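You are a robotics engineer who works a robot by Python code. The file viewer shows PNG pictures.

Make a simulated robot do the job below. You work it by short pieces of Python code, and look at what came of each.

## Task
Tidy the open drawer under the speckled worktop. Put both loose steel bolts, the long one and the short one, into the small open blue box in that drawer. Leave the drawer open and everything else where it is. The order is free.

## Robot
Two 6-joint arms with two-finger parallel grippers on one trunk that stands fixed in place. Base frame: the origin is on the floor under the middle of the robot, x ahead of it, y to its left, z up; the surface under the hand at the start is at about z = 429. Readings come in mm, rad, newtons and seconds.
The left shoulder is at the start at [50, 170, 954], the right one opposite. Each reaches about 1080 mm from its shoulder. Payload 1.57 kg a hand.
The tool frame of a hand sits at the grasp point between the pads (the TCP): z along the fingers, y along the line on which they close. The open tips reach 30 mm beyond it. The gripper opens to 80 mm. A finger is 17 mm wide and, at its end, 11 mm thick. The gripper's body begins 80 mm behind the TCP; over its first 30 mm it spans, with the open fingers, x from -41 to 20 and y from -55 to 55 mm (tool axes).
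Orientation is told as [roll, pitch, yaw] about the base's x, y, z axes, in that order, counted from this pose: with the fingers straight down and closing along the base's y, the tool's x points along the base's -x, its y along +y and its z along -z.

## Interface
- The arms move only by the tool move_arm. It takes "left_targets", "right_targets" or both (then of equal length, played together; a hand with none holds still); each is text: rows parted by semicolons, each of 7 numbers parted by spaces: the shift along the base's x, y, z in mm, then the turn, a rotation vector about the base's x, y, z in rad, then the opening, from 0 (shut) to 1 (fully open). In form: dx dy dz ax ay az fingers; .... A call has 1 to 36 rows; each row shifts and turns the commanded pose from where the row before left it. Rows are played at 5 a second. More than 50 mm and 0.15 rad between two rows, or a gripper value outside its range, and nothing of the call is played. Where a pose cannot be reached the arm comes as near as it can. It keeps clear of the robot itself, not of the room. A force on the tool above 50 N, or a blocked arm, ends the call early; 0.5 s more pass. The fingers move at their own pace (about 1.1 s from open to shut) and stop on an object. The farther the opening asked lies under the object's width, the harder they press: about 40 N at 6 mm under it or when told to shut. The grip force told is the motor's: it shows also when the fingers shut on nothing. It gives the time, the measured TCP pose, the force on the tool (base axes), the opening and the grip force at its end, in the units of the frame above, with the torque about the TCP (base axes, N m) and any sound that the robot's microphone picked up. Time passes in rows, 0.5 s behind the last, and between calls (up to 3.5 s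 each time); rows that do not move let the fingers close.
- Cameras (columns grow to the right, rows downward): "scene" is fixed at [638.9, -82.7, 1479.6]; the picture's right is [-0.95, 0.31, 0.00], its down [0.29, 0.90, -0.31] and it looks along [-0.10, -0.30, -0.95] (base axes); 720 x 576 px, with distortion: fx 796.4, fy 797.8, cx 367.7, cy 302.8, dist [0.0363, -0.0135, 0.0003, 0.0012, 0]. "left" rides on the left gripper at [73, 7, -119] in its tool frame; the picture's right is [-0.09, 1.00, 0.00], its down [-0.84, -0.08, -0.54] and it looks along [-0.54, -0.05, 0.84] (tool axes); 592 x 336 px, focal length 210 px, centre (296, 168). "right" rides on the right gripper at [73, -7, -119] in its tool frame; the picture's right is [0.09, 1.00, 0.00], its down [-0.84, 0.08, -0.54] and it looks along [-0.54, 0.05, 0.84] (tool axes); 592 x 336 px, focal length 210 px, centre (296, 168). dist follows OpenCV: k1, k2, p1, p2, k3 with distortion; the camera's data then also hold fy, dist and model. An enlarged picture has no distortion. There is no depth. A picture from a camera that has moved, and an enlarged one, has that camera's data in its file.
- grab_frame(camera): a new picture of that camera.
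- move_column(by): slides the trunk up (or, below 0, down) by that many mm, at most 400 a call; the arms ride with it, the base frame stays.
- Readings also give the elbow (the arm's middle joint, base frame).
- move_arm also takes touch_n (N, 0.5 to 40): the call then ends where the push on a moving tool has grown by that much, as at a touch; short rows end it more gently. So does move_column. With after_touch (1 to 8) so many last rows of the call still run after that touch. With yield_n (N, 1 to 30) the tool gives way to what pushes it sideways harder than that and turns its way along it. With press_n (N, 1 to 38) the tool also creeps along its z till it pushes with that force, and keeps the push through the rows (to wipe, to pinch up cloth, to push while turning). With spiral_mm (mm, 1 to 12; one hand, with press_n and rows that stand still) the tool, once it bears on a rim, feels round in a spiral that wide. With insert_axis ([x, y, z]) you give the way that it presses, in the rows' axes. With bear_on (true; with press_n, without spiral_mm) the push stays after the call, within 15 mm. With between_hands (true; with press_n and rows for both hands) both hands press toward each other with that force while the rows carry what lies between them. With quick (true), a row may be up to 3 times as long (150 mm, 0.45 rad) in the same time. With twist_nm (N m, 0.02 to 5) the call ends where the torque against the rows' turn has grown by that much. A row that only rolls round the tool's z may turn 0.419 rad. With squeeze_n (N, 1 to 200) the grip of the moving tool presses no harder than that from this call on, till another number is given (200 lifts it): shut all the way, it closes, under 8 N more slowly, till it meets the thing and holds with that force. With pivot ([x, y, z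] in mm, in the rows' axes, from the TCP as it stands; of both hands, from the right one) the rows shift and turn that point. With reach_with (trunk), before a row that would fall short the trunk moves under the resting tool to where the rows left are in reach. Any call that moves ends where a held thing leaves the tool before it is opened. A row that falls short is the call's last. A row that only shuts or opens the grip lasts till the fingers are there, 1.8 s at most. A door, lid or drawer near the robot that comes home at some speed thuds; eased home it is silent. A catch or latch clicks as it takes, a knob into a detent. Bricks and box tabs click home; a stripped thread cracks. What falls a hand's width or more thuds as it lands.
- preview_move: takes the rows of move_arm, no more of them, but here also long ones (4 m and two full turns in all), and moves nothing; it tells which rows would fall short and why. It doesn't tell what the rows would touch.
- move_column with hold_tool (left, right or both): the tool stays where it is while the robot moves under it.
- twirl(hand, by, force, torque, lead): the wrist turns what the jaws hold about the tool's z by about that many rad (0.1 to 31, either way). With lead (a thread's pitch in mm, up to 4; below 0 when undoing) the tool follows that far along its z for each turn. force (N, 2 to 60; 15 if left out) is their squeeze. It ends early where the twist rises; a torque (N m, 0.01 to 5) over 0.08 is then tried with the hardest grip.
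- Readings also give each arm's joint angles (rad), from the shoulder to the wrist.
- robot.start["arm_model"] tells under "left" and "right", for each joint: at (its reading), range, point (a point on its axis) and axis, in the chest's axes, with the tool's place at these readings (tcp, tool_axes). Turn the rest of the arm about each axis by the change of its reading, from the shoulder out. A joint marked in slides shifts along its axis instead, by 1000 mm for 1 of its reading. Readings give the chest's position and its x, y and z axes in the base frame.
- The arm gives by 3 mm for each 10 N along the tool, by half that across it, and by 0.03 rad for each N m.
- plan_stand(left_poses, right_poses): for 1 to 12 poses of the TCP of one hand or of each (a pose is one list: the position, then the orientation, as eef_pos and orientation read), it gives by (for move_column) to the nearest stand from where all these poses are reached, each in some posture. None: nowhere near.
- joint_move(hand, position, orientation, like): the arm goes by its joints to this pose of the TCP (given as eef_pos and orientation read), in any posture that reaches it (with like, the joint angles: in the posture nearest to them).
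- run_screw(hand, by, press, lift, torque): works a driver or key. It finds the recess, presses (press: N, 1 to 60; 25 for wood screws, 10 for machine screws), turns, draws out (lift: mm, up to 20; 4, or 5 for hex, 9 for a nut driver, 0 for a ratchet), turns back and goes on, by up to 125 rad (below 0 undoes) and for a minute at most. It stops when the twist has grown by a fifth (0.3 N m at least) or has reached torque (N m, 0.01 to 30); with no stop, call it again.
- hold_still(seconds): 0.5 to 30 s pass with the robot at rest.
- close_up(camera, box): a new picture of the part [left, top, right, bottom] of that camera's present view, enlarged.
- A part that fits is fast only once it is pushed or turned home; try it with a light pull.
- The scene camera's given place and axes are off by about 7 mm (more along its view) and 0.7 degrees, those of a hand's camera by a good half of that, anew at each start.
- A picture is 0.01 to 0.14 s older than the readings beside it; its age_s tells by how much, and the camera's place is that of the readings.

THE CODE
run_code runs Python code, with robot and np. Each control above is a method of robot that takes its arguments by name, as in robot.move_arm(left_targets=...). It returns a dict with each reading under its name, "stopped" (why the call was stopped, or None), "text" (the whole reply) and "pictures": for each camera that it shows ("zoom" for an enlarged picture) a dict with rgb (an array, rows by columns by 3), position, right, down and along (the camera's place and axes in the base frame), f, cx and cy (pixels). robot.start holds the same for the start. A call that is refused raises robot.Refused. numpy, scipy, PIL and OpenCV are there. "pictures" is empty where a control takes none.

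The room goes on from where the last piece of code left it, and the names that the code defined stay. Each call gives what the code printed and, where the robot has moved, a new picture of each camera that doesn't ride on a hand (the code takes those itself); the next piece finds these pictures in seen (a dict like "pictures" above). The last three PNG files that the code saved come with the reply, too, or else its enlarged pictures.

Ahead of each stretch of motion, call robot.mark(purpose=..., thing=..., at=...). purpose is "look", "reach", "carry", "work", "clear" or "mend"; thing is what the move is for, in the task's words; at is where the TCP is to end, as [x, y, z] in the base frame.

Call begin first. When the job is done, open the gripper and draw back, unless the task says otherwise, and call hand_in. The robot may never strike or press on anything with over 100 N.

Request:
begin()

```text
The code runs in /workdir/runs/start0.
time_s: 0.0
left_eef_pos: [792.8, 169.7, 732.6]
left_orientation: [0.001, -0.001, 0.0]
left_wrist_force: [-0.1, 0.6, -0.3]
left_torque: [0.0, -0.03, 0.0]
left_grip_width: 79.9
left_grasp_force: 0.0
left_joint angles: [0.0, 0.0, 0.159, 0.185, 0.0, -1.571, 0.0]
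left_elbow: [694.4, 172.7, 955.4]
right_eef_pos: [455.7, -471.4, 732.6]
right_orientation: [0.001, -0.001, 0.0]
right_wrist_force: [-0.3, -0.3, -0.7]
right_torque: [0.0, 0.02, -0.02]
right_grip_width: 80.1
right_grasp_force: 0.1
right_joint angles: [0.641, 0.0, 0.052, 0.052, 0.0, -1.569, -0.641]
right_elbow: [371.0, -408.3, 952.0]
trunk travel left (down, up): [-459.0, 511.0]
chest position: [0.2, -1.0, 953.6]
chest axes: [[1.0, -0.0002, -0.0005], [0.0002, 1.0, 0.0004], [0.0005, -0.0004, 1.0]]
at 0 s; pictures: scene
```

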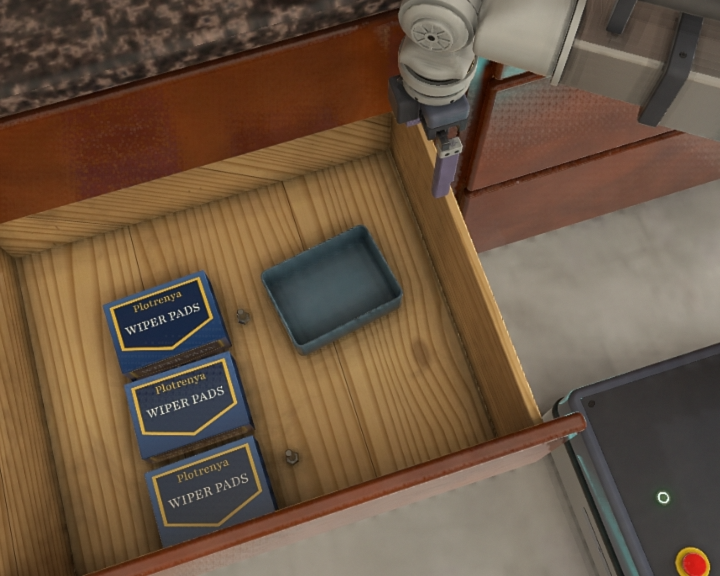

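```python
from PIL import Image
import json
print(robot.start.keys())
print(robot.start['arm_model'])
p=robot.start['pictures']['scene']
print({k:v for k,v in p.items() if k!='rgb'})
def save(pic,name,scale=1):
    im=Image.fromarray(pic['rgb'])
    if scale!=1: im=im.resize((int(im.width*scale),int(im.height*scale)),Image.LANCZOS)
    im.save(name)
z1=robot.close_up(camera='scene',box=[202,282,282,346])['pictures']['zoom']
z2=robot.close_up(camera='scene',box=[252,426,332,490])['pictures']['zoom']
save(z1,'z1.png');save(z2,'z2.png')
r=robot.grab_frame(camera='right')['pictures']['right']
save(r,'r.png',2)
print({k:v for k,v in z1.items() if k!='rgb'},z1['rgb'].shape)
print({k:v for k,v in r.items() if k!='rgb'})
```

```text
dict_keys(['stopped', 'text', 'time_s', 'left_eef_pos', 'left_orientation', 'left_wrist_force', 'left_torque', 'left_grip_width', 'left_grasp_force', 'left_joint angles', 'left_elbow', 'right_eef_pos', 'right_orientation', 'right_wrist_force', 'right_torque', 'right_grip_width', 'right_grasp_force', 'right_joint angles', 'right_elbow', 'trunk travel left (down, up)', 'chest position', 'chest axes', 'pictures', 'arm_model'])
{'left': {'at': [0.0, 0.0, 0.15813, 0.18448, 0.0, -1.5708, 0.0], 'range': [[-1.8675, 1.8675], [0.0, 0.0], [0.0, 0.24435], [0.0, 0.24435], [-2.86234, 2.86234], [-2.00713, 2.00713], [-3.00197, 3.00197]], 'point': [[49.6, 170.3, -109.4], [49.5, 170.4, 0.6], [487.7, 170.4, 0.9], [692.1, 170.4, 1.0], [692.1, 170.4, 1.0], [792.1, 170.4, 1.0], [792.1, 170.4, -64.0]], 'axis': [[-0.0005, 0.0004, 1.0], [0.0, 0.0, 0.0], [1.0, 0.0, 0.0005], [1.0, 0.0, 0.0005], [-1.0, 0.0, -0.0005], [0.0, -1.0, 0.0004], [-0.0004, 0.0004, 1.0]], 'slides': [False, False, True, True, False, False, False], 'tcp': [792.2, 170.3, -219.0], 'tool_axes': [[-1.0, 0.0,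 -0.0004], [0.0, 1.0, -0.0004], [0.0004, -0.0004, -1.0]]}, 'right': {'at': [0.64054, 0.0, 0.05219, 0.05236, 0.00017, -1.56957, -0.64054], 'range': [[-1.8675, 1.8675], [0.0, 0.0], [0.0, 0.24435], [0.0, 0.24435], [-2.86234, 2.86234], [-2.00713, 2.00713], [-3.00197, 3.00197]], 'point': [[49.6, -169.7, -109.2], [49.5, -169.6, 0.8], [315.9, -368.2, 1.0], [373.9, -411.4, 1.0], [373.9, -411.4, 1.0], [454.1, -471.1, 1.1], [454.2, -471.2, -63.9]], 'axis': [[0.0005, -0.0004, -1.0], [0.0, 0.0, 0.0], [0.8018, -0.5976, 0.0006], [0.8018, -0.5976, 0.0006], [0.8018, -0.5976, 0.0006], [-0.5976, -0.8018, -0.0001], [0.0015, -0.001, -1.0]], 'slides': [False, False, True, True, False, False, False], 'tcp': [454.4, -471.3, -218.9], 'tool_axes': [[-1.0, 0.0, -0.0015], [-0.0001, 1.0, -0.001], [0.0015, -0.001, -1.0]]}}
{'position': array([ 638.9,  -82.7, 1479.6]), 'right': array([-0.9516,  0.3072,  0.    ]), 'down': array([ 0.2916,  0.9033, -0.3147]), 'along': array([-0.0967, -0.2995, -0.9492]), 'f': 796.4, 'cx': 367.7, 'cy': 302.8, 'fy': 797.8, 'dist': array([ 0.0363, -0.0135,  0.0003,  0.0012,  0.    ]), 'model': 'radial', 'age_s': 0.027}
{'position': array([ 638.9,  -82.7, 1479.6]), 'right': array([-0.9516,  0.3072,  0.    ]), 'down': array([ 0.2916,  0.9033, -0.3147]), 'along': array([-0.0967, -0.2995, -0.9492]), 'f': 7177.7, 'cx': 1492.0, 'cy': 188.4, 'age_s': 0.027} (579, 720, 3)
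{'position': array([ 382.3, -477.8,  852.8]), 'right': array([-9.200e-02,  9.958e-01,  2.000e-04]), 'down': array([0.8373, 0.0773, 0.5413]), 'along': array([ 0.539 ,  0.05  , -0.8408]), 'f': 209.6, 'cx': 296.0, 'cy': 168.0, 'age_s': 0.046}
at 0 s; pictures: z1.png, z2.png, r.png
```

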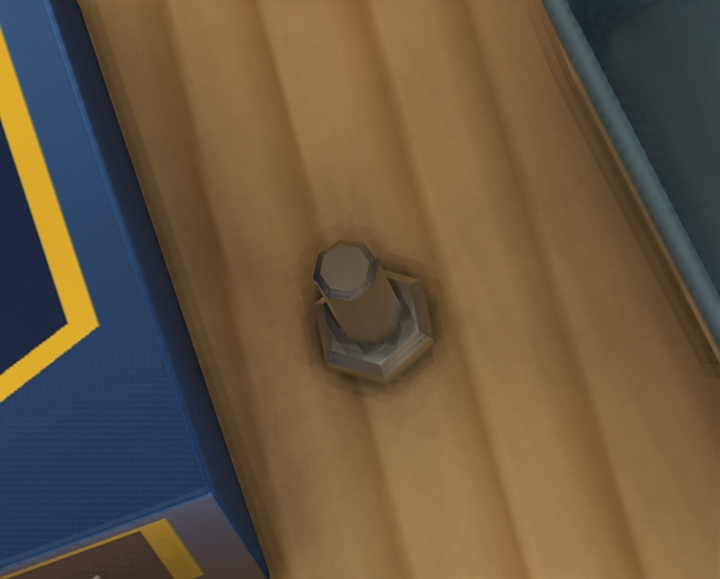

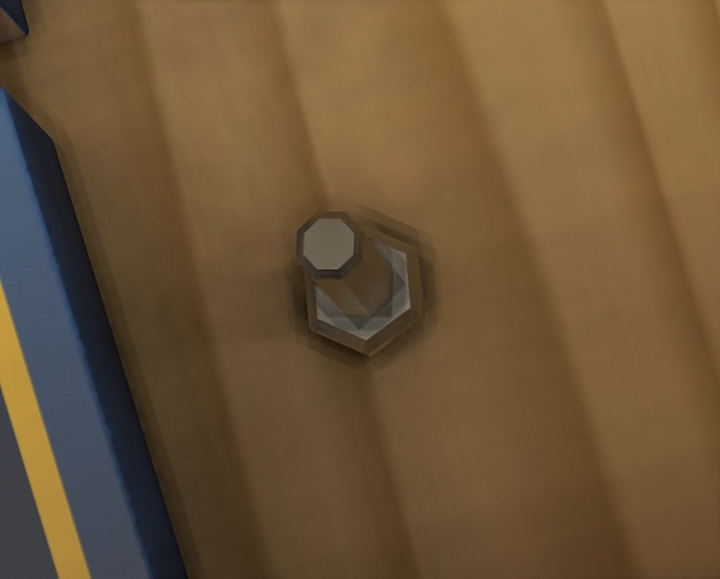

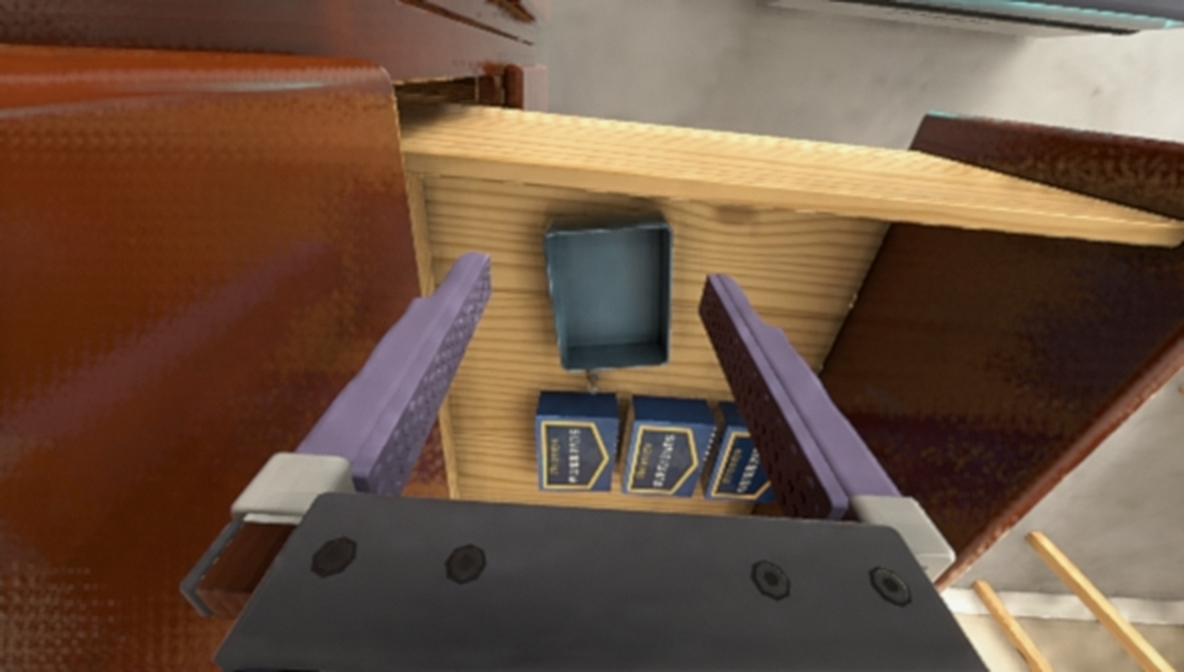

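```python
import cv2
def ray(pic,u,v):
    if 'dist' in pic and pic['dist'] is not None:
        K=np.array([[pic['f'],0,pic['cx']],[0,pic.get('fy',pic['f']),pic['cy']],[0,0,1]])
        x,y=cv2.undistortPoints(np.array([[[u,v]]],float),K,np.array(pic['dist'])).ravel()
    else:
        x=(u-pic['cx'])/pic['f'];y=(v-pic['cy'])/pic['f']
    d=np.array(pic['along'])+x*np.array(pic['right'])+y*np.array(pic['down'])
    return np.array(pic['position'],float),d/np.linalg.norm(d)
def onz(pic,u,v,z):
    o,d=ray(pic,u,v);return o+d*(z-o[2])/d[2]
def tri(*obs):
    A=np.zeros((3,3));b=np.zeros(3);rs=[]
    for pic,u,v in obs:
        o,d=ray(pic,u,v);M=np.eye(3)-np.outer(d,d);A+=M;b+=M@o;rs.append((o,M))
    X=np.linalg.solve(A,b)
    return X.round(1),[round(float(np.linalg.norm(M@(X-o))),1) for o,M in rs]
def proj(pic,X):
    d=np.array(X,float)-pic['position']
    x=d@pic['right']/(d@pic['along']);y=d@pic['down']/(d@pic['along'])
    if 'dist' in pic:
        k1,k2,p1,p2,k3=pic['dist'];r2=x*x+y*y;s=1+k1*r2+k2*r2*r2
        x,y=x*s+2*p1*x*y+p2*(r2+2*x*x),y*s+p1*(r2+2*y*y)+2*p2*x*y
    return np.array([pic['cx']+pic['f']*x,pic['cy']+pic.get('fy',pic['f'])*y])
np.set_printoptions(suppress=True,precision=2)
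sc=robot.start['pictures']['scene']
print('bolt1 head',onz(z1,375,325,432),'bolt2 head',onz(z2,365,295,432))
l=robot.grab_frame(camera='left')['pictures']['left'];save(l,'l.png',2)
rz=robot.close_up(camera='right',box=[250,90,400,260])['pictures']['zoom'];save(rz,'rz.png')
save(sc,'sc.png',2)
print(rz['rgb'].shape)
```

```text
bolt1 head [ 701.35 -444.75  432.  ] bolt2 head [ 690.55 -240.62  432.  ]
(336, 592, 3)
at 0 s; pictures: l.png, rz.png, sc.png
```

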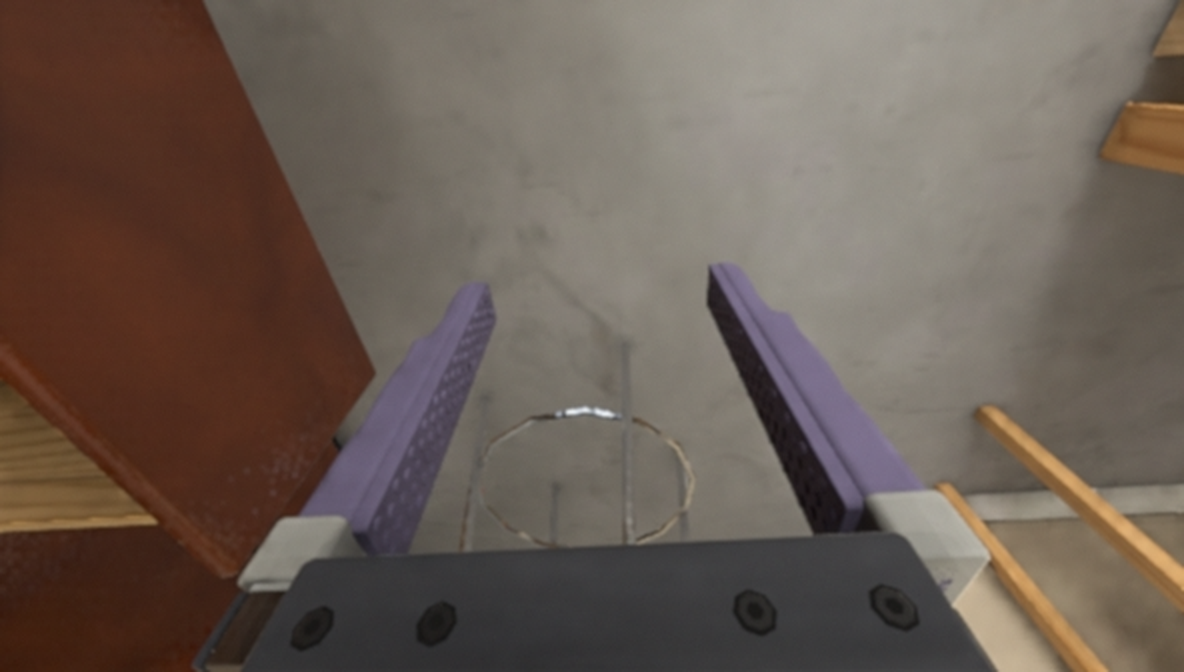

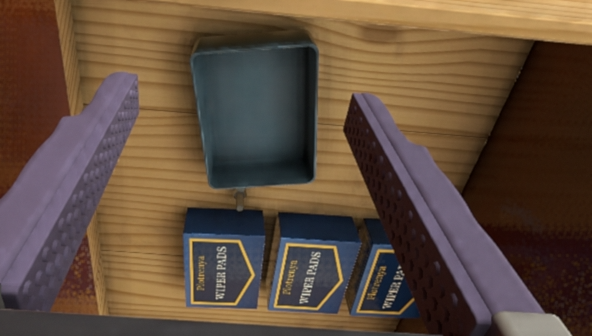

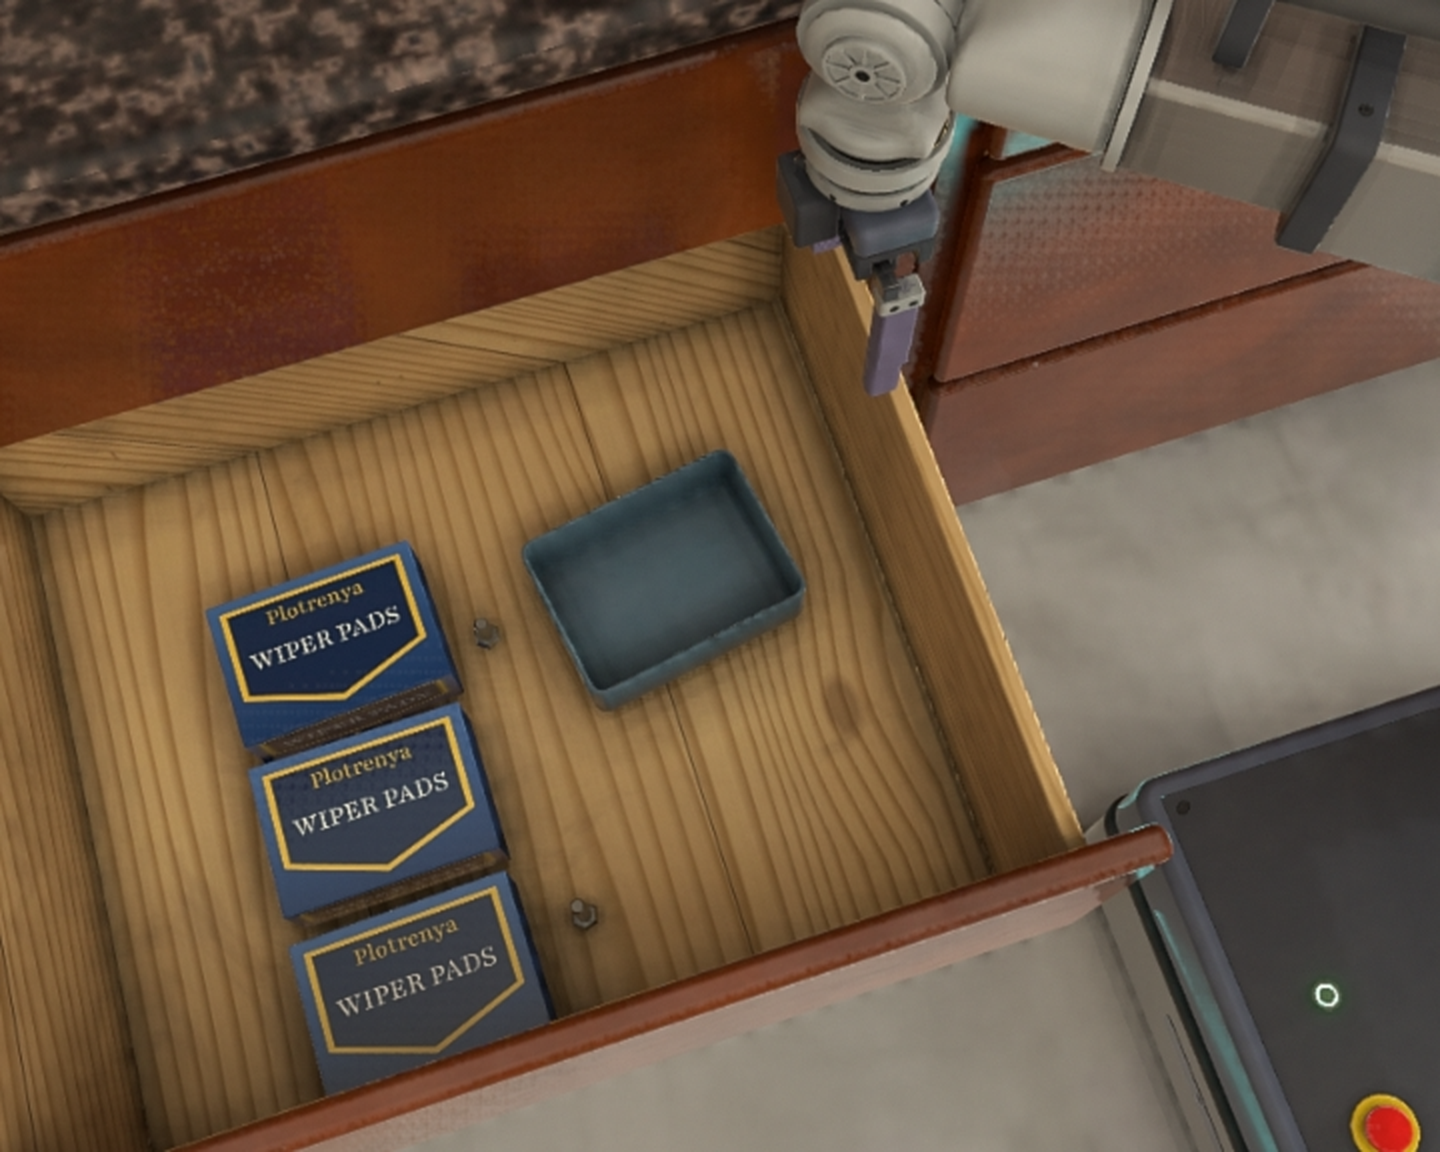

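```python
def T(s,q): return tri((sc,s[0]/2-.25,s[1]/2-.25),(r,q[0]/2-.25,q[1]/2-.25))
for n,s,q in [('box ++',(603,697),(667,365)),('box +-',(523,550),(563,368)),('box --',(722,450),(545,229)),('box -+',(804,590),(670,222)),
 ('c1 --',(408,541),(536,415)),('c1 +-',(206,609),(539,490)),('c1 ++',(247,748),(612,491)),('c1 -+',(447,678),(619,419)),
 ('c2 --',(460,704),(628,421)),('c2 +-',(249,769),(622,492)),
 ('floor corner',(780,300),(425,175))]:
    print(n,T(s,q))
a=robot.close_up(camera='right',box=[260,165,330,215])['pictures']['zoom'];save(a,'a.png',2)
b=robot.close_up(camera='scene',box=[480,360,620,472])['pictures']['zoom'];save(b,'b.png')
c=robot.close_up(camera='scene',box=[340,0,560,176])['pictures']['zoom'];save(c,'c.png')
```

```text
box ++ (array([ 641.6, -368.2,  487.1]), [5.6, 5.6])
box +- (array([ 661.8, -481.7,  482.2]), [3.3, 3.3])
box -- (array([ 511.1, -509.6,  475.7]), [0.0, 0.0])
box -+ (array([ 491.8, -396.3,  479.3]), [1.7, 1.7])
c1 -- (array([ 732.5, -510. ,  485. ]), [2.8, 2.8])
c1 +- (array([ 869.5, -503.5,  486.1]), [2.4, 2.4])
c1 ++ (array([ 864.6, -404.3,  484.4]), [2.4, 2.4])
c1 -+ (array([ 732.4, -410.9,  482.2]), [2.8, 2.8])
c2 -- (array([ 731.3, -396. ,  481.9]), [7.6, 7.6])
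c2 +- (array([ 866.4, -390.4,  483.9]), [2.2, 2.2])
floor corner (array([ 453. , -579.8,  545.2]), [8.7, 8.7])
at 0 s; pictures: a.png, b.png, c.png
```

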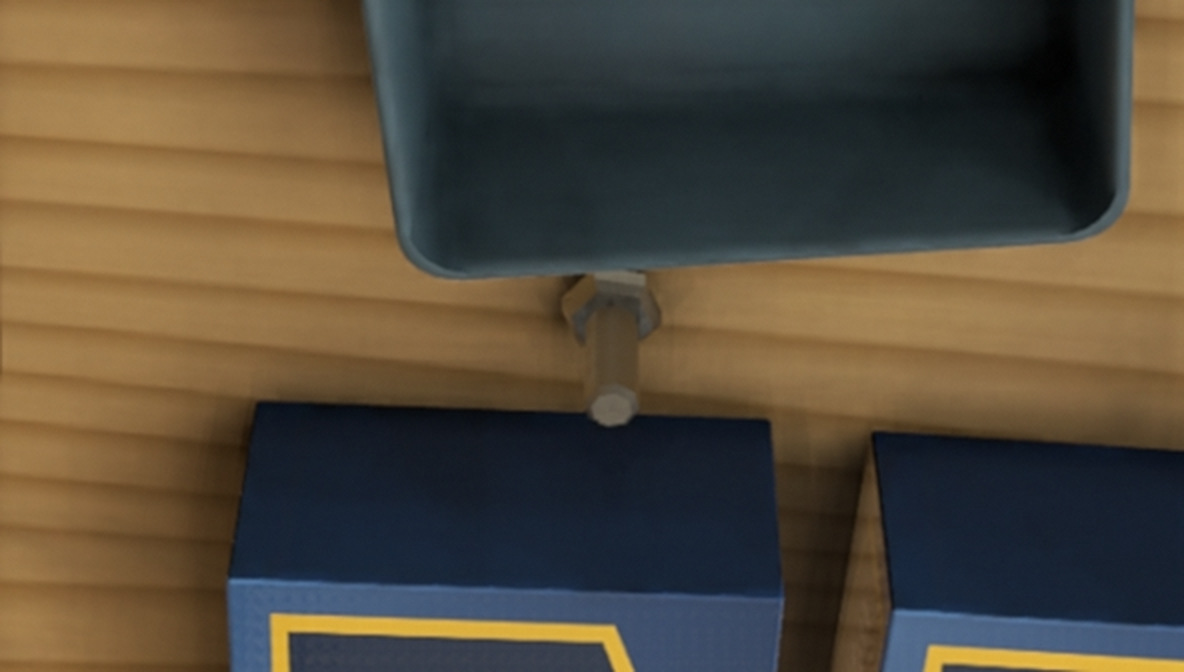

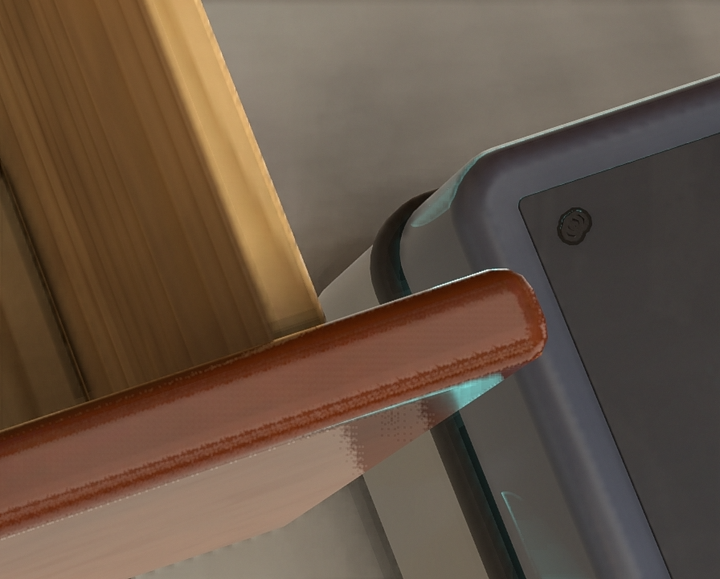

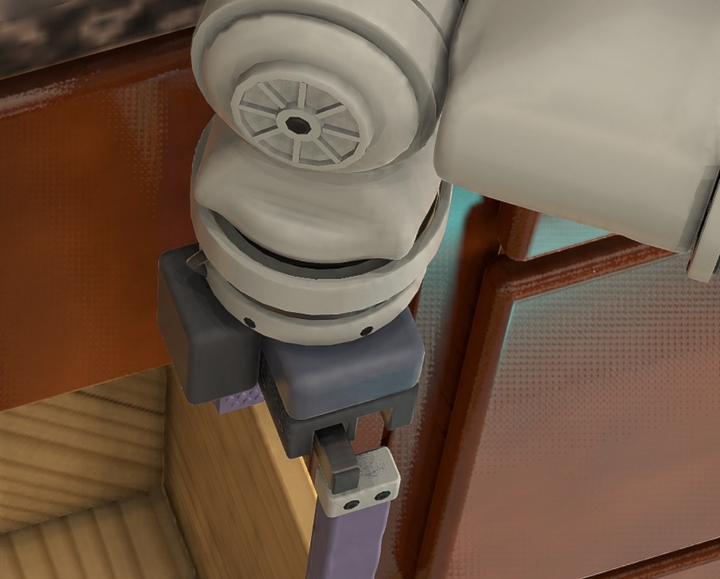

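```python
print('bolt1 tip',tri((z1,345,267),(a,612/2,406/2)))
print('bolt1 head',tri((z1,374,320),(a,612/2,310/2)))
def line2(pa,a1,a2,pb,b1,b2,axis,vals):
    o1,d1=ray(pa,*a1);_,d2=ray(pa,*a2);n1=np.cross(d1,d2)
    o2,e1=ray(pb,*b1);_,e2=ray(pb,*b2);n2=np.cross(e1,e2)
    out=[]
    for v in vals:
        e=np.zeros(3);e[axis]=1
        out.append(np.linalg.solve(np.array([n1,n2,e]),np.array([n1@o1,n2@o2,v])).round(1))
    return out
h=lambda x,y:(x/2-.25,y/2-.25)
print('front top inner',line2(sc,h(1140,827),h(170,1150),r,h(1184,335),h(940,580),0,[450,700,900]))
print('side top outer',line2(sc,h(1083,838),h(905,378),r,h(1184,222),h(405,128),1,[-600,-400,-200]))
print('side top inner',line2(sc,h(1062,846),h(870,372),r,h(1184,247),h(405,152),1,[-600,-400,-200]))
print('front top inner from left cam',line2(sc,h(1165,858),h(280,1150),l,h(0,345),h(235,570),0,[450,700,900]))
print('cab bottom edge',line2(sc,h(780,222),h(0,447),r,h(402,160),h(447,490),0,[450,700,900]))
for z in (429,):
    for n,s in [('floor corner --',(780,300)),('floor +-',(40,515)),('floor side',(985,870)),('floor side+',(150,1140))]:
        print(n,onz(sc,*h(*s),z))
print('floor/front',onz(r,*h(888,226),429),onz(r,*h(820,375),429))
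print('floor/back',onz(r,*h(425,175),429),onz(r,*h(458,495),429))
```

```text
bolt1 tip (array([ 702.4, -444.5,  469.4]), [2.8, 2.8])
bolt1 head (array([ 702. , -444.5,  442.6]), [2.8, 2.8])
front top inner [array([ 450. , -162. ,  669.7]), array([ 700. , -161.3,  671.8]), array([ 900. , -160.8,  673.4])]
side top outer [array([ 414. , -600. ,  632.9]), array([ 416.9, -400. ,  639.1]), array([ 419.7, -200. ,  645.4])]
side top inner [array([ 429.4, -600. ,  609.7]), array([ 430.6, -400. ,  626.5]), array([ 431.9, -200. ,  643.3])]
front top inner from left cam [array([ 450. , -143.6,  672.3]), array([ 700. , -144.3,  671.1]), array([ 900. , -144.9,  670.1])]
cab bottom edge [array([ 450. , -549.7,  676.8]), array([ 700. , -560.2,  655.5]), array([ 900. , -568.7,  638.5])]
floor corner -- [ 427.53 -631.22  429.  ]
floor +- [ 977.85 -629.16  429.  ]
floor side [ 432.16 -190.31  429.  ]
floor side+ [ 985.76 -194.16  429.  ]
floor/front [ 491.53 -162.51  429.  ] [ 685.54 -157.65  429.  ]
floor/back [ 484.55 -630.32  429.  ] [ 971.91 -637.86  429.  ]
at 0 s; pictures: none, as the robot has not moved
```

```python
d=robot.close_up(camera='scene',box=[460,0,720,208])['pictures']['zoom'];save(d,'d.png',1.6)
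e=robot.close_up(camera='right',box=[300,0,592,166])['pictures']['zoom'];save(e,'e.png',2)
f=robot.close_up(camera='right',box=[100,0,392,166])['pictures']['zoom'];save(f,'f.png',2)
print(d['rgb'].shape)
for zt in (470,480,490,500):
    print(zt,onz(z2,329,243,zt))
for zt in (429,435,440):
    print(zt,onz(z2,365,295,zt),onz(z1,374,320,zt))
for zt in (455,460,465,470):
    print(zt,onz(z1,345,267,zt))
```

```text
(579, 720, 3)
470 [ 691.46 -243.33  470.  ]
480 [ 690.94 -241.74  480.  ]
490 [ 690.42 -240.15  490.  ]
500 [ 689.89 -238.56  500.  ]
429 [ 690.7  -241.07  429.  ] [ 701.46 -446.61  429.  ]
435 [ 690.41 -240.17  435.  ] [ 701.11 -444.53  435.  ]
440 [ 690.16 -239.42  440.  ] [ 700.81 -442.8   440.  ]
455 [ 701.88 -446.98  455.  ]
460 [ 701.58 -445.2   460.  ]
465 [ 701.27 -443.43  465.  ]
470 [ 700.96 -441.65  470.  ]
at 0 s; pictures: d.png, e.png, f.png
```

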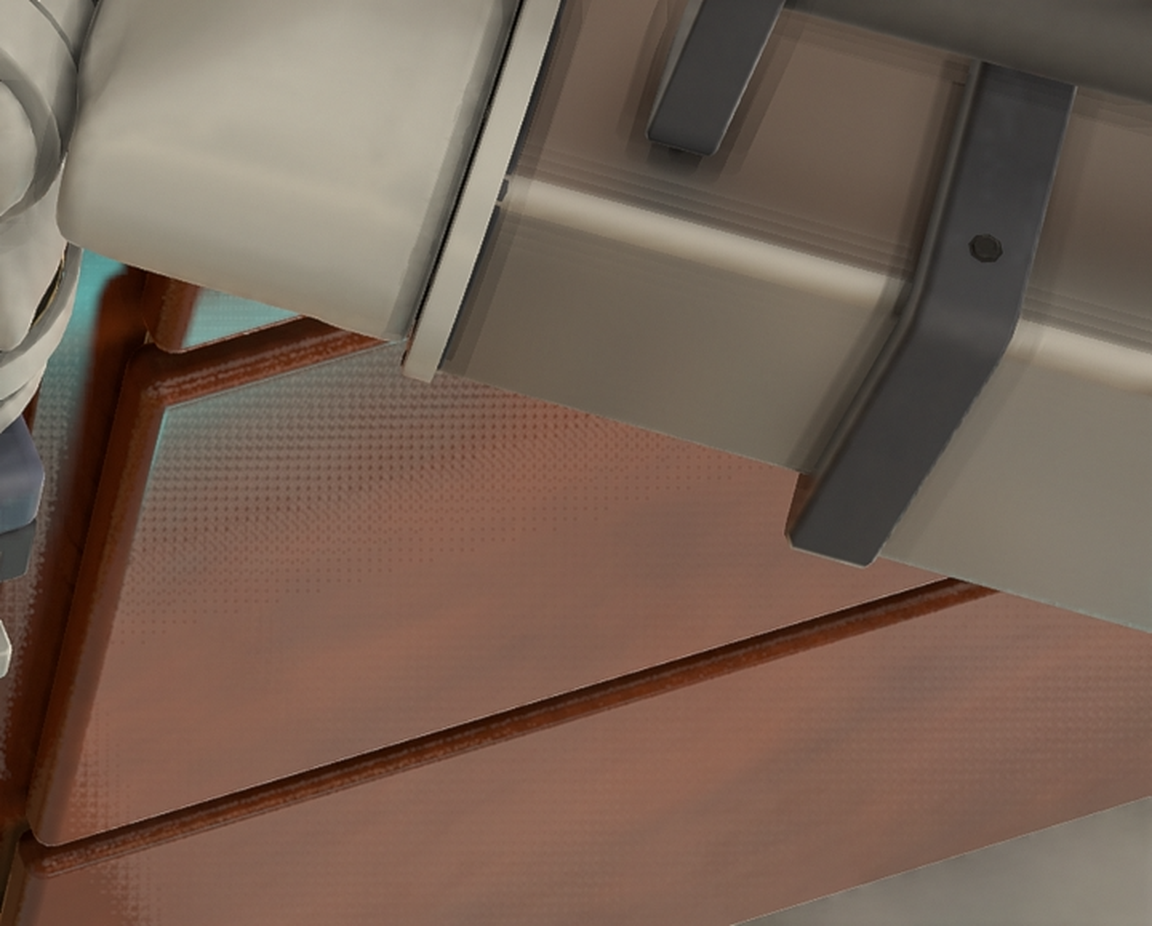

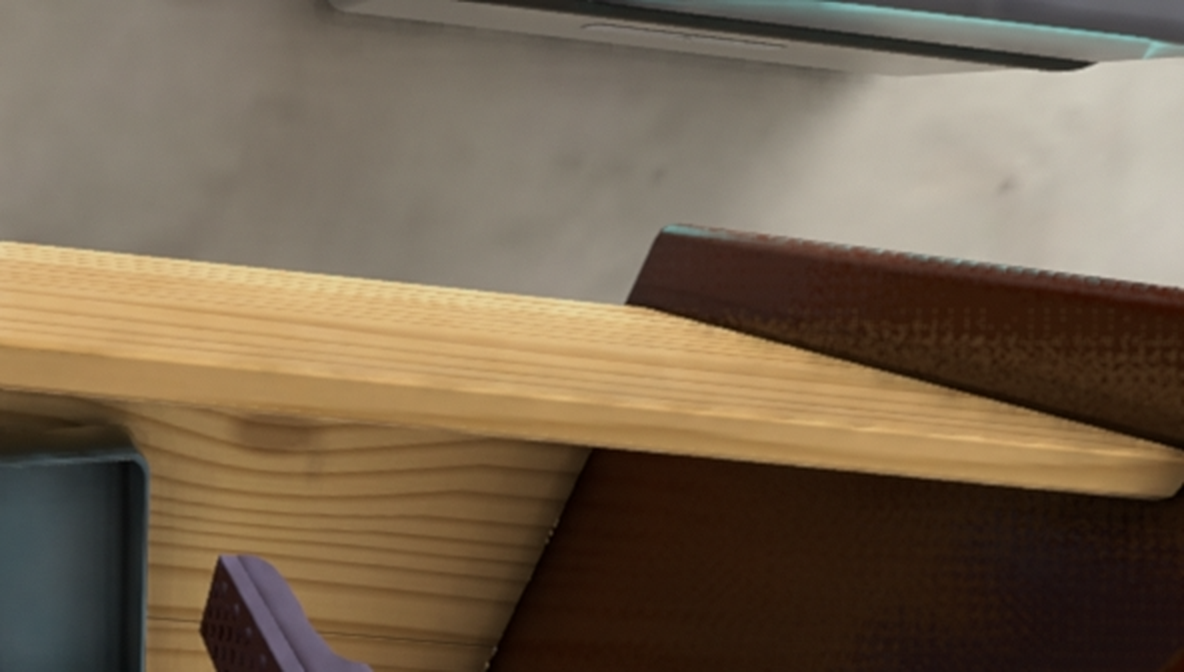

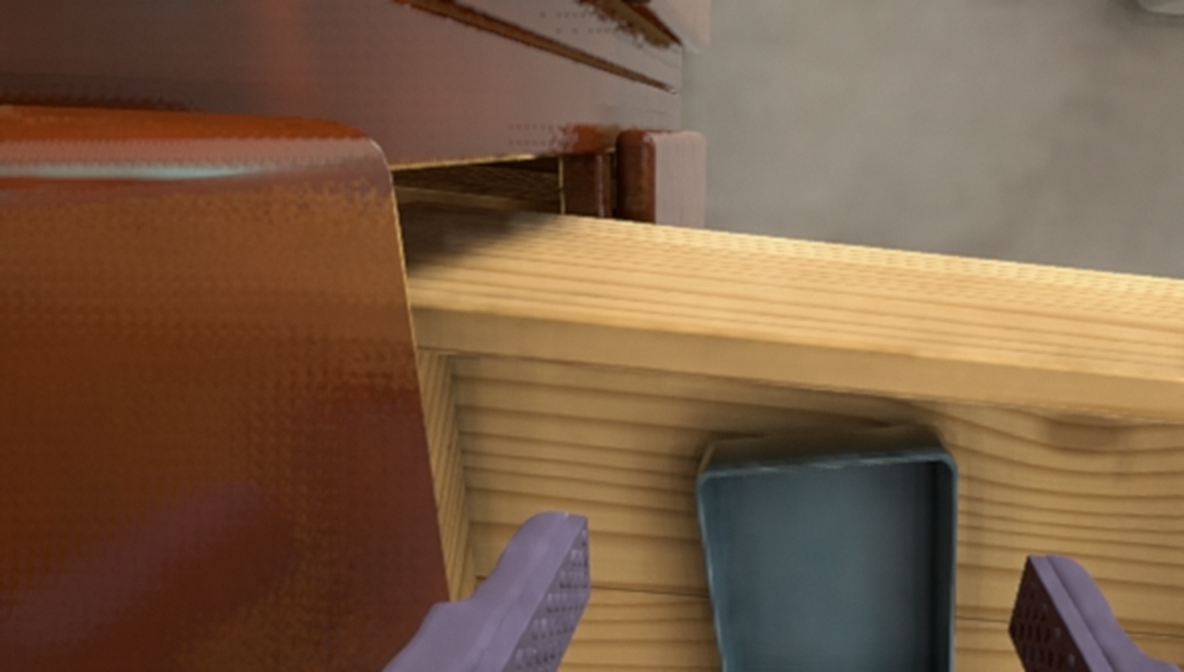

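```python
n=np.array([0.5976,0.8018,0]);ax=np.array([0.8018,-0.5976,0]);O=np.array([371.0,-408.3,952.0])
def sect(u,v):
    o,dd=ray(d,u/1.6,v/1.6)
    res=[]
    for w in (30,40,50,60,70):
        t=(w-(o-O)@n)/(dd@n);X=o+t*dd-O
        res.append((w,round(X[2],1),round(X@ax)))
    return res
for nm,u,v in [('wrist housing low',250,300),('tube1 low',620,422),('tube1 top edge',700,245),('bracket low',830,555),('bracket top',965,320),('tube2 low',1050,605),('tube2 top',1100,362),('plate low',418,378)]:
    print(nm,sect(u,v))
hh=lambda x,y:(x/2-.25,y/2-.25)
print('side top outer',line2(b,(322,320),(203,0),e,hh(1180,453),hh(0,335),1,[-600,-400,-200]))
print('side top inner',line2(b,(270,340),(150,0),e,hh(1160,497),hh(0,390),1,[-600,-400,-200]))
print('front corner', [onz(b,505,268,z).round() for z in (660,672,680)], [onz(b,545,345,z).round() for z in (660,672,680)])
print('cabinet lower corner',tri((c,170,365),(f,*hh(415,350))))
print('check finger', proj(c,[455.7,-471.4+45,732.6-30]), proj(sc,[455.7,-471.4+45,732.6-30]))
print(robot.plan_stand(right_poses=[[702,-444,480,0,0,0]])['text'])
print(robot.preview_move(right_targets='235 230 -150 0 0 0 0.5')['text'])
```

```text
wrist housing low [(30, np.float64(-11.8), 30), (40, np.float64(2.0), 30), (50, np.float64(15.8), 30), (60, np.float64(29.6), 29), (70, np.float64(43.4), 29)]
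tube1 low [(30, np.float64(-16.2), -38), (40, np.float64(-2.3), -37), (50, np.float64(11.6), -35), (60, np.float64(25.5), -34), (70, np.float64(39.4), -32)]
tube1 top edge [(30, np.float64(34.6), -37), (40, np.float64(47.2), -36), (50, np.float64(59.8), -34), (60, np.float64(72.4), -33), (70, np.float64(85.0), -31)]
bracket low [(30, np.float64(-36.7), -83), (40, np.float64(-22.3), -80), (50, np.float64(-7.9), -77), (60, np.float64(6.6), -75), (70, np.float64(21.0), -72)]
bracket top [(30, np.float64(34.5), -81), (40, np.float64(47.1), -78), (50, np.float64(59.7), -76), (60, np.float64(72.3), -73), (70, np.float64(84.9), -71)]
tube2 low [(30, np.float64(-32.8), -121), (40, np.float64(-18.5), -118), (50, np.float64(-4.2), -114), (60, np.float64(10.1), -110), (70, np.float64(24.5), -107)]
tube2 top [(30, np.float64(33.5), -103), (40, np.float64(46.2), -100), (50, np.float64(58.8), -97), (60, np.float64(71.4), -94), (70, np.float64(84.0), -91)]
plate low [(30, np.float64(-20.1), -2), (40, np.float64(-6.1), -2), (50, np.float64(7.9), -1), (60, np.float64(21.9), -1), (70, np.float64(35.9), 0)]
side top outer [array([ 416.8, -600. ,  665.5]), array([ 418.6, -400. ,  657.6]), array([ 420.4, -200. ,  649.7])]
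side top inner [array([ 425.3, -600. ,  678.1]), array([ 428.3, -400. ,  663.7]), array([ 431.4, -200. ,  649.4])]
front corner [array([ 385., -162.,  660.]), array([ 389., -161.,  672.]), array([ 391., -160.,  680.])] [array([ 383., -145.,  660.]), array([ 387., -144.,  672.]), array([ 390., -143.,  680.])]
cabinet lower corner (array([ 443.3, -581.6,  608.6]), [4.9, 4.9])
check finger [300.35 625.94] [431.59 191.73]
by: None
right hand would fall short: row 1 (row 1: the arm can't take that pose from this posture; short by 359.0 mm and 0.0 rad; the last pose is in reach with the trunk moved by -150.0 mm; with reach_with the robot looks for a place from which the rows are in reach)
at 0 s; pictures: scene
```

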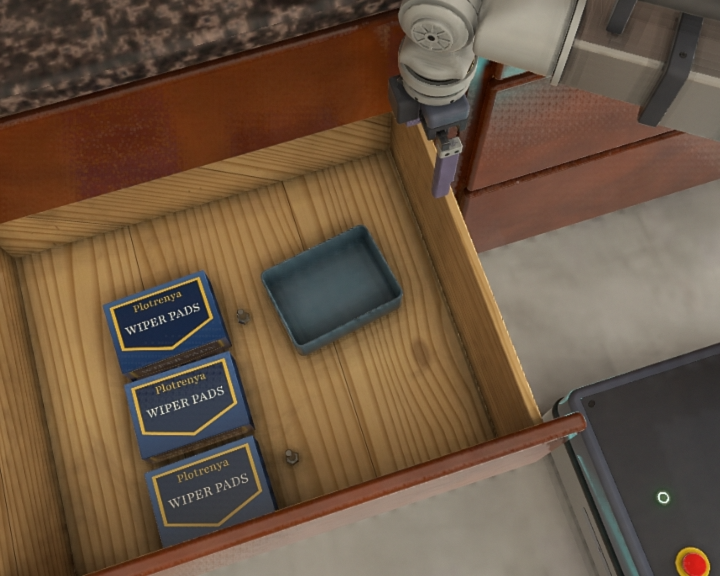

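```python
for dz in (-10,-20,-30,-40,-60,-100,30,60):
    print(dz,robot.preview_move(right_targets=f'235 200 {dz} 0 0 0 0.5')['text'].split('\n')[0])
for z in (482.6,500,532.6,582.6,600):
    print(z,robot.plan_stand(right_poses=[[702,-444,z,0,0,0]])['text'].split('\n')[0])
```

```text
-10 right hand would fall short: row 1 (row 1: the arm can't take that pose from this posture; short by 232.0 mm and 0.0 rad; no clear posture reaches the last pose from here; with reach_with the robot looks for a place from which the rows are in reach)
-20 right hand would fall short: row 1 (row 1: the arm can't take that pose from this posture; short by 276.0 mm and 0.0 rad; no clear posture reaches the last pose from here; with reach_with the robot looks for a place from which the rows are in reach)
-30 right hand would fall short: row 1 (row 1: the arm can't take that pose from this posture; short by 288.0 mm and 0.0 rad; no clear posture reaches the last pose from here; with reach_with the robot looks for a place from which the rows are in reach)
-40 right hand would fall short: row 1 (row 1: the arm can't take that pose from this posture; short by 300.0 mm and 0.0 rad; no clear posture reaches the last pose from here; with reach_with the robot looks for a place from which the rows are in reach)
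-60 right hand would fall short: row 1 (row 1: the arm can't take that pose from this posture; short by 303.0 mm and 0.0 rad; no clear posture reaches the last pose from here; with reach_with the robot looks for a place from which the rows are in reach)
-100 right hand would fall short: row 1 (row 1: the arm can't take that pose from this posture; short by 320.0 mm and 0.0 rad; the last pose is in reach with the trunk moved by -100.0 mm; with reach_with the robot looks for a place from which the rows are in reach)
30 right hand would fall short: row 1 (row 1: the arm can't take that pose from this posture; short by 288.0 mm and 0.0 rad; no clear posture reaches the last pose from here; it does with the tool turned by [-0.524, 0.0, 0.0] rad about the base axes; with reach_with the robot looks for a place from which the rows are in reach)
60 right hand would fall short: row 1 (row 1: the arm can't take that pose from this posture; short by 304.0 mm and 0.0 rad; no clear posture reaches the last pose from here; with reach_with the robot looks for a place from which the rows are in reach)
482.6 by: None
500 by: None
532.6 by: None
582.6 by: None
600 by: None
at 0 s; pictures: scene
```

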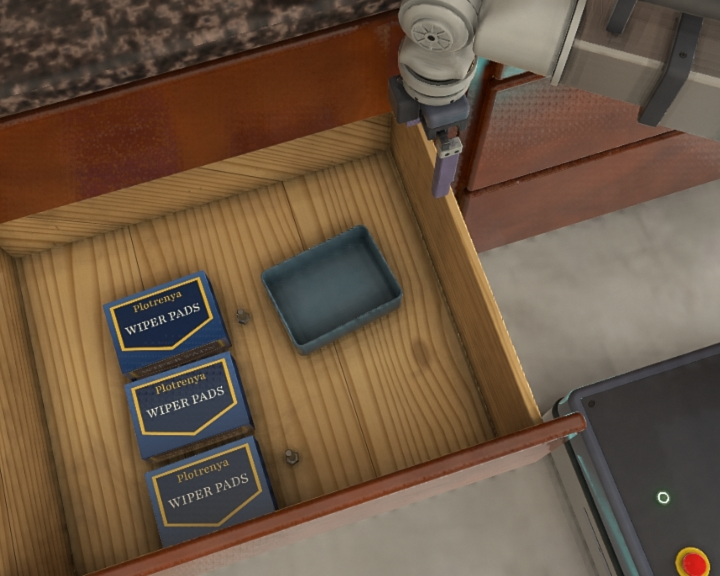

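```python
P0=np.array(robot.start['right_eef_pos'])
for tgt in ([690,-241],[702,-444],[577,-440]):
    for yaw in (0,0.5,-0.5):
        print(tgt,yaw,robot.preview_move(right_targets=f'{tgt[0]-P0[0]} {tgt[1]-P0[1]} 0 0 0 {yaw} 0.5')['text'].split('\n')[0])
for dz in (-2,-5,-10,-20):
    print(dz,robot.preview_move(right_targets=f'0 0 {dz} 0 0 0 1')['text'].split('\n')[0])
    print(dz,robot.preview_move(right_targets=f'0 0 {dz} 0 0 0 1',left_targets=f'0 0 {dz} 0 0 0 1')['text'].split('\n')[0])
print(robot.plan_stand(right_poses=[[702,-444,732.6,0,0,0]])['text'])
print(robot.plan_stand(right_poses=[[702,-444,632.6,0,0,0]])['text'])
```

```text
[690, -241] 0 every row is in reach
[690, -241] 0.5 every row is in reach
[690, -241] -0.5 every row is in reach
[702, -444] 0 every row is in reach
[702, -444] 0.5 every row is in reach
[702, -444] -0.5 every row is in reach
[577, -440] 0 every row is in reach
[577, -440] 0.5 every row is in reach
[577, -440] -0.5 every row is in reach
-2 every row is in reach
-2 every row is in reach
-5 right hand would fall short: row 1 (row 1: the arm can't take that pose from this posture; short by 5.0 mm and 0.0 rad; no clear posture reaches the last pose from here; with reach_with the robot looks for a place from which the rows are in reach)
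-5 left hand would fall short: row 1 (row 1: the arm can't take that pose from this posture; short by 5.0 mm and 0.0 rad; no clear posture reaches the last pose from here; with reach_with the robot looks for a place from which the rows are in reach)
-10 right hand would fall short: row 1 (row 1: the arm can't take that pose from this posture; short by 10.0 mm and 0.0 rad; no clear posture reaches the last pose from here; with reach_with the robot looks for a place from which the rows are in reach)
-10 left hand would fall short: row 1 (row 1: the arm can't take that pose from this posture; short by 10.0 mm and 0.0 rad; no clear posture reaches the last pose from here; with reach_with the robot looks for a place from which the rows are in reach)
-20 right hand would fall short: row 1 (row 1: the arm can't take that pose from this posture; short by 20.0 mm and 0.0 rad; no clear posture reaches the last pose from here; with reach_with the robot looks for a place from which the rows are in reach)
-20 left hand would fall short: row 1 (row 1: the arm can't take that pose from this posture; short by 20.0 mm and 0.0 rad; no clear posture reaches the last pose from here; with reach_with the robot looks for a place from which the rows are in reach)
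by: None
by: None
at 0 s; pictures: scene
```

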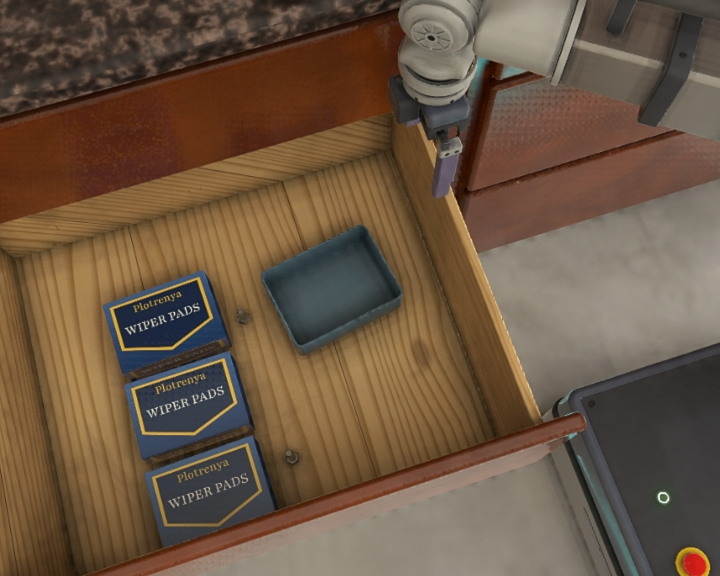

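```python
g=robot.close_up(camera='right',box=[220,115,380,205])['pictures']['zoom']
from PIL import ImageDraw
from scipy.spatial.transform import Rotation as Rot
R0=np.diag([-1.,1,-1])
def toolR(o): return Rot.from_euler('xyz',o).as_matrix()@R0
def overlay(pic,pts,name,s=2):
    im=Image.fromarray(pic['rgb']);im=im.resize((int(im.width*s),int(im.height*s)),Image.LANCZOS);dr=ImageDraw.Draw(im)
    for X in pts:
        u,v=(proj(pic,X)+.5)*s-.5
        dr.line([u-5,v,u+5,v],fill=(255,0,0));dr.line([u,v-5,u,v+5],fill=(255,0,0))
    im.save(name)
Rr=toolR(robot.start['right_orientation'])
pts=[P0+Rr@np.array([x,y,z]) for x in(-8.5,8.5) for y in(-40,40) for z in (30,0,-30)]
overlay(g,pts,'g.png')
print([ ((proj(g,X)+.5)*2).round() for X in pts])
for y in (-540,-550,-560):
    o,dd=ray(sc,200,66);print(o+dd*(y-o[1])/dd[1]); o,dd=ray(sc,200,167);print(o+dd*(y-o[1])/dd[1])
```

```text
[array([187., 255.]), array([120., 406.]), array([ 25., 621.]), array([911., 315.]), array([970., 471.]), array([1054.,  692.]), array([180., 109.]), array([108., 242.]), array([  2., 437.]), array([945., 175.]), array([1014.,  316.]), array([1115.,  521.])]
[ 651.09 -540.    859.24]
[ 686.46 -540.    688.16]
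[ 651.36 -550.    845.68]
[ 687.5  -550.    670.86]
[ 651.63 -560.    832.11]
[ 688.54 -560.    653.55]
at 0 s; pictures: g.png
```

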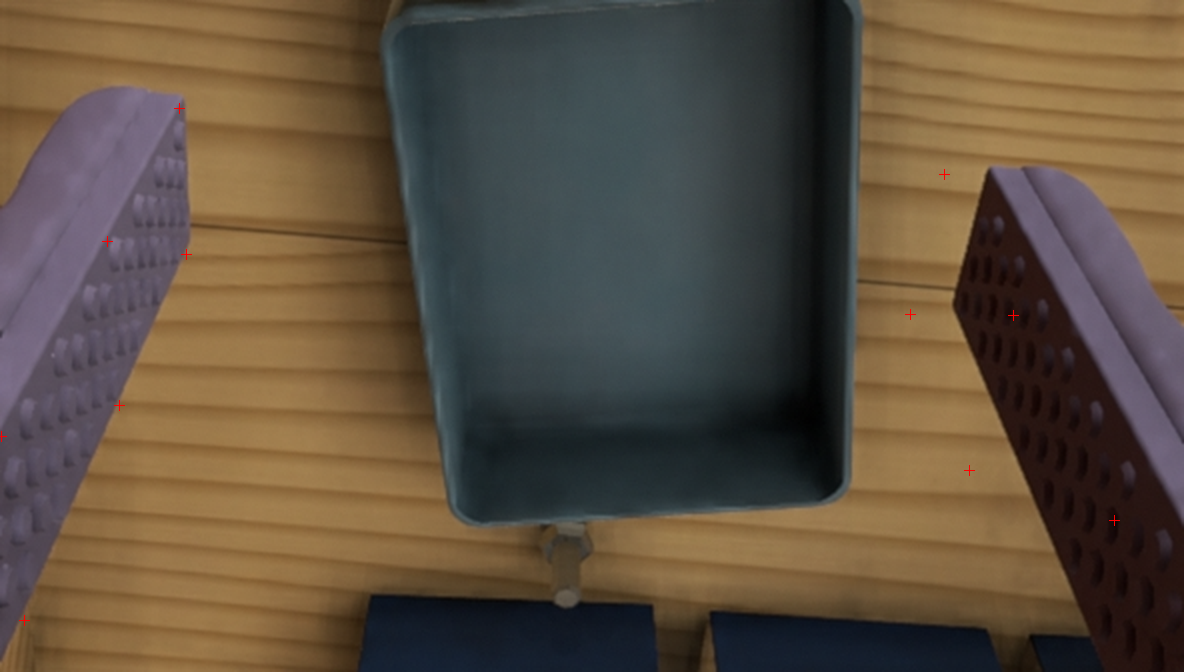

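```python
cmd=np.array([455.7,-471.4]);grip=1.0
def show(res):
    print({k:res[k] for k in ('stopped','time_s','right_eef_pos','right_orientation','right_wrist_force','right_grip_width','right_grasp_force','left_eef_pos')})
    for ln in res['text'].split('\n'):
        if 'sound' in ln.lower() or 'heard' in ln.lower(): print(ln)
def glide(xy,g1,n=None,**kw):
    global cmd,grip
    D=np.array(xy,float)-cmd;L=np.linalg.norm(D)
    if n is None: n=max(2,int(np.ceil(L*1.57/45)))
    s=(1-np.cos(np.linspace(0,np.pi,n+1)))/2
    rows=[f'{D[0]*(s[i+1]-s[i]):.2f} {D[1]*(s[i+1]-s[i]):.2f} 0 0 0 0 {grip+(g1-grip)*(i+1)/n:.3f}' for i in range(n)]
    res=robot.move_arm(right_targets='; '.join(rows),**kw)
    cmd=np.array(xy,float);grip=g1
    show(res);return res
robot.mark(purpose='reach',thing='short steel bolt',at=[702,-444.5,476])
res=glide([702,-444.5],0.45)
h0=robot.close_up(camera='right',box=[236,40,356,160])['pictures']['zoom']
res=robot.move_column(by=-200);show(res);print(res['text'])
h1=robot.grab_frame(camera='right')['pictures']['right'];save(h1,'h1.png',2)
h1z=robot.close_up(camera='right',box=[236,80,356,180])['pictures']['zoom'];save(h1z,'h1z.png',2)
save(h0,'h0.png',2)
```

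```text
{'stopped': None, 'time_s': 2.2, 'right_eef_pos': [702.5, -444.0, 733.2], 'right_orientation': [-0.002, 0.005, -0.002], 'right_wrist_force': [0.1, 0.2, -0.1], 'right_grip_width': 36.1, 'right_grasp_force': 0.1, 'left_eef_pos': [792.3, 169.4, 733.7]}
{'stopped': None, 'time_s': 5.0, 'right_eef_pos': [702.4, -443.0, 533.5], 'right_orientation': [-0.002, 0.003, -0.002], 'right_wrist_force': [0.7, -0.1, -0.1], 'right_grip_width': 36.1, 'right_grasp_force': 0.0, 'left_eef_pos': [793.8, 168.8, 533.4]}
time_s: 5.0
left_eef_pos: [793.8, 168.8, 533.4]
left_orientation: [0.002, 0.0, 0.0]
left_wrist_force: [-0.9, 0.2, 0.1]
left_torque: [0.03, 0.02, -0.01]
left_grip_width: 79.9
left_grasp_force: 0.1
left_joint angles: [0.0, 0.0, 0.159, 0.185, 0.0, -1.571, 0.0]
left_elbow: [694.4, 170.5, 754.6]
right_eef_pos: [702.4, -443.0, 533.5]
right_orientation: [-0.002, 0.003, -0.002]
right_wrist_force: [0.7, -0.1, -0.1]
right_torque: [-0.01, -0.01, 0.0]
right_grip_width: 36.1
right_grasp_force: 0.0
right_joint angles: [0.396, 0.0, 0.154, 0.154, -0.003, -1.573, -0.396]
right_elbow: [611.6, -403.3, 753.0]
trunk travel left (down, up): [-259.0, 711.0]
chest position: [-1.0, -0.2, 753.1]
chest axes: [[1.0, 0.0, -0.0008], [0.0, 1.0, 0.0004], [0.0008, -0.0004, 1.0]]
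at 5 s; pictures: scene, h1.png, h1z.png, h0.png
```

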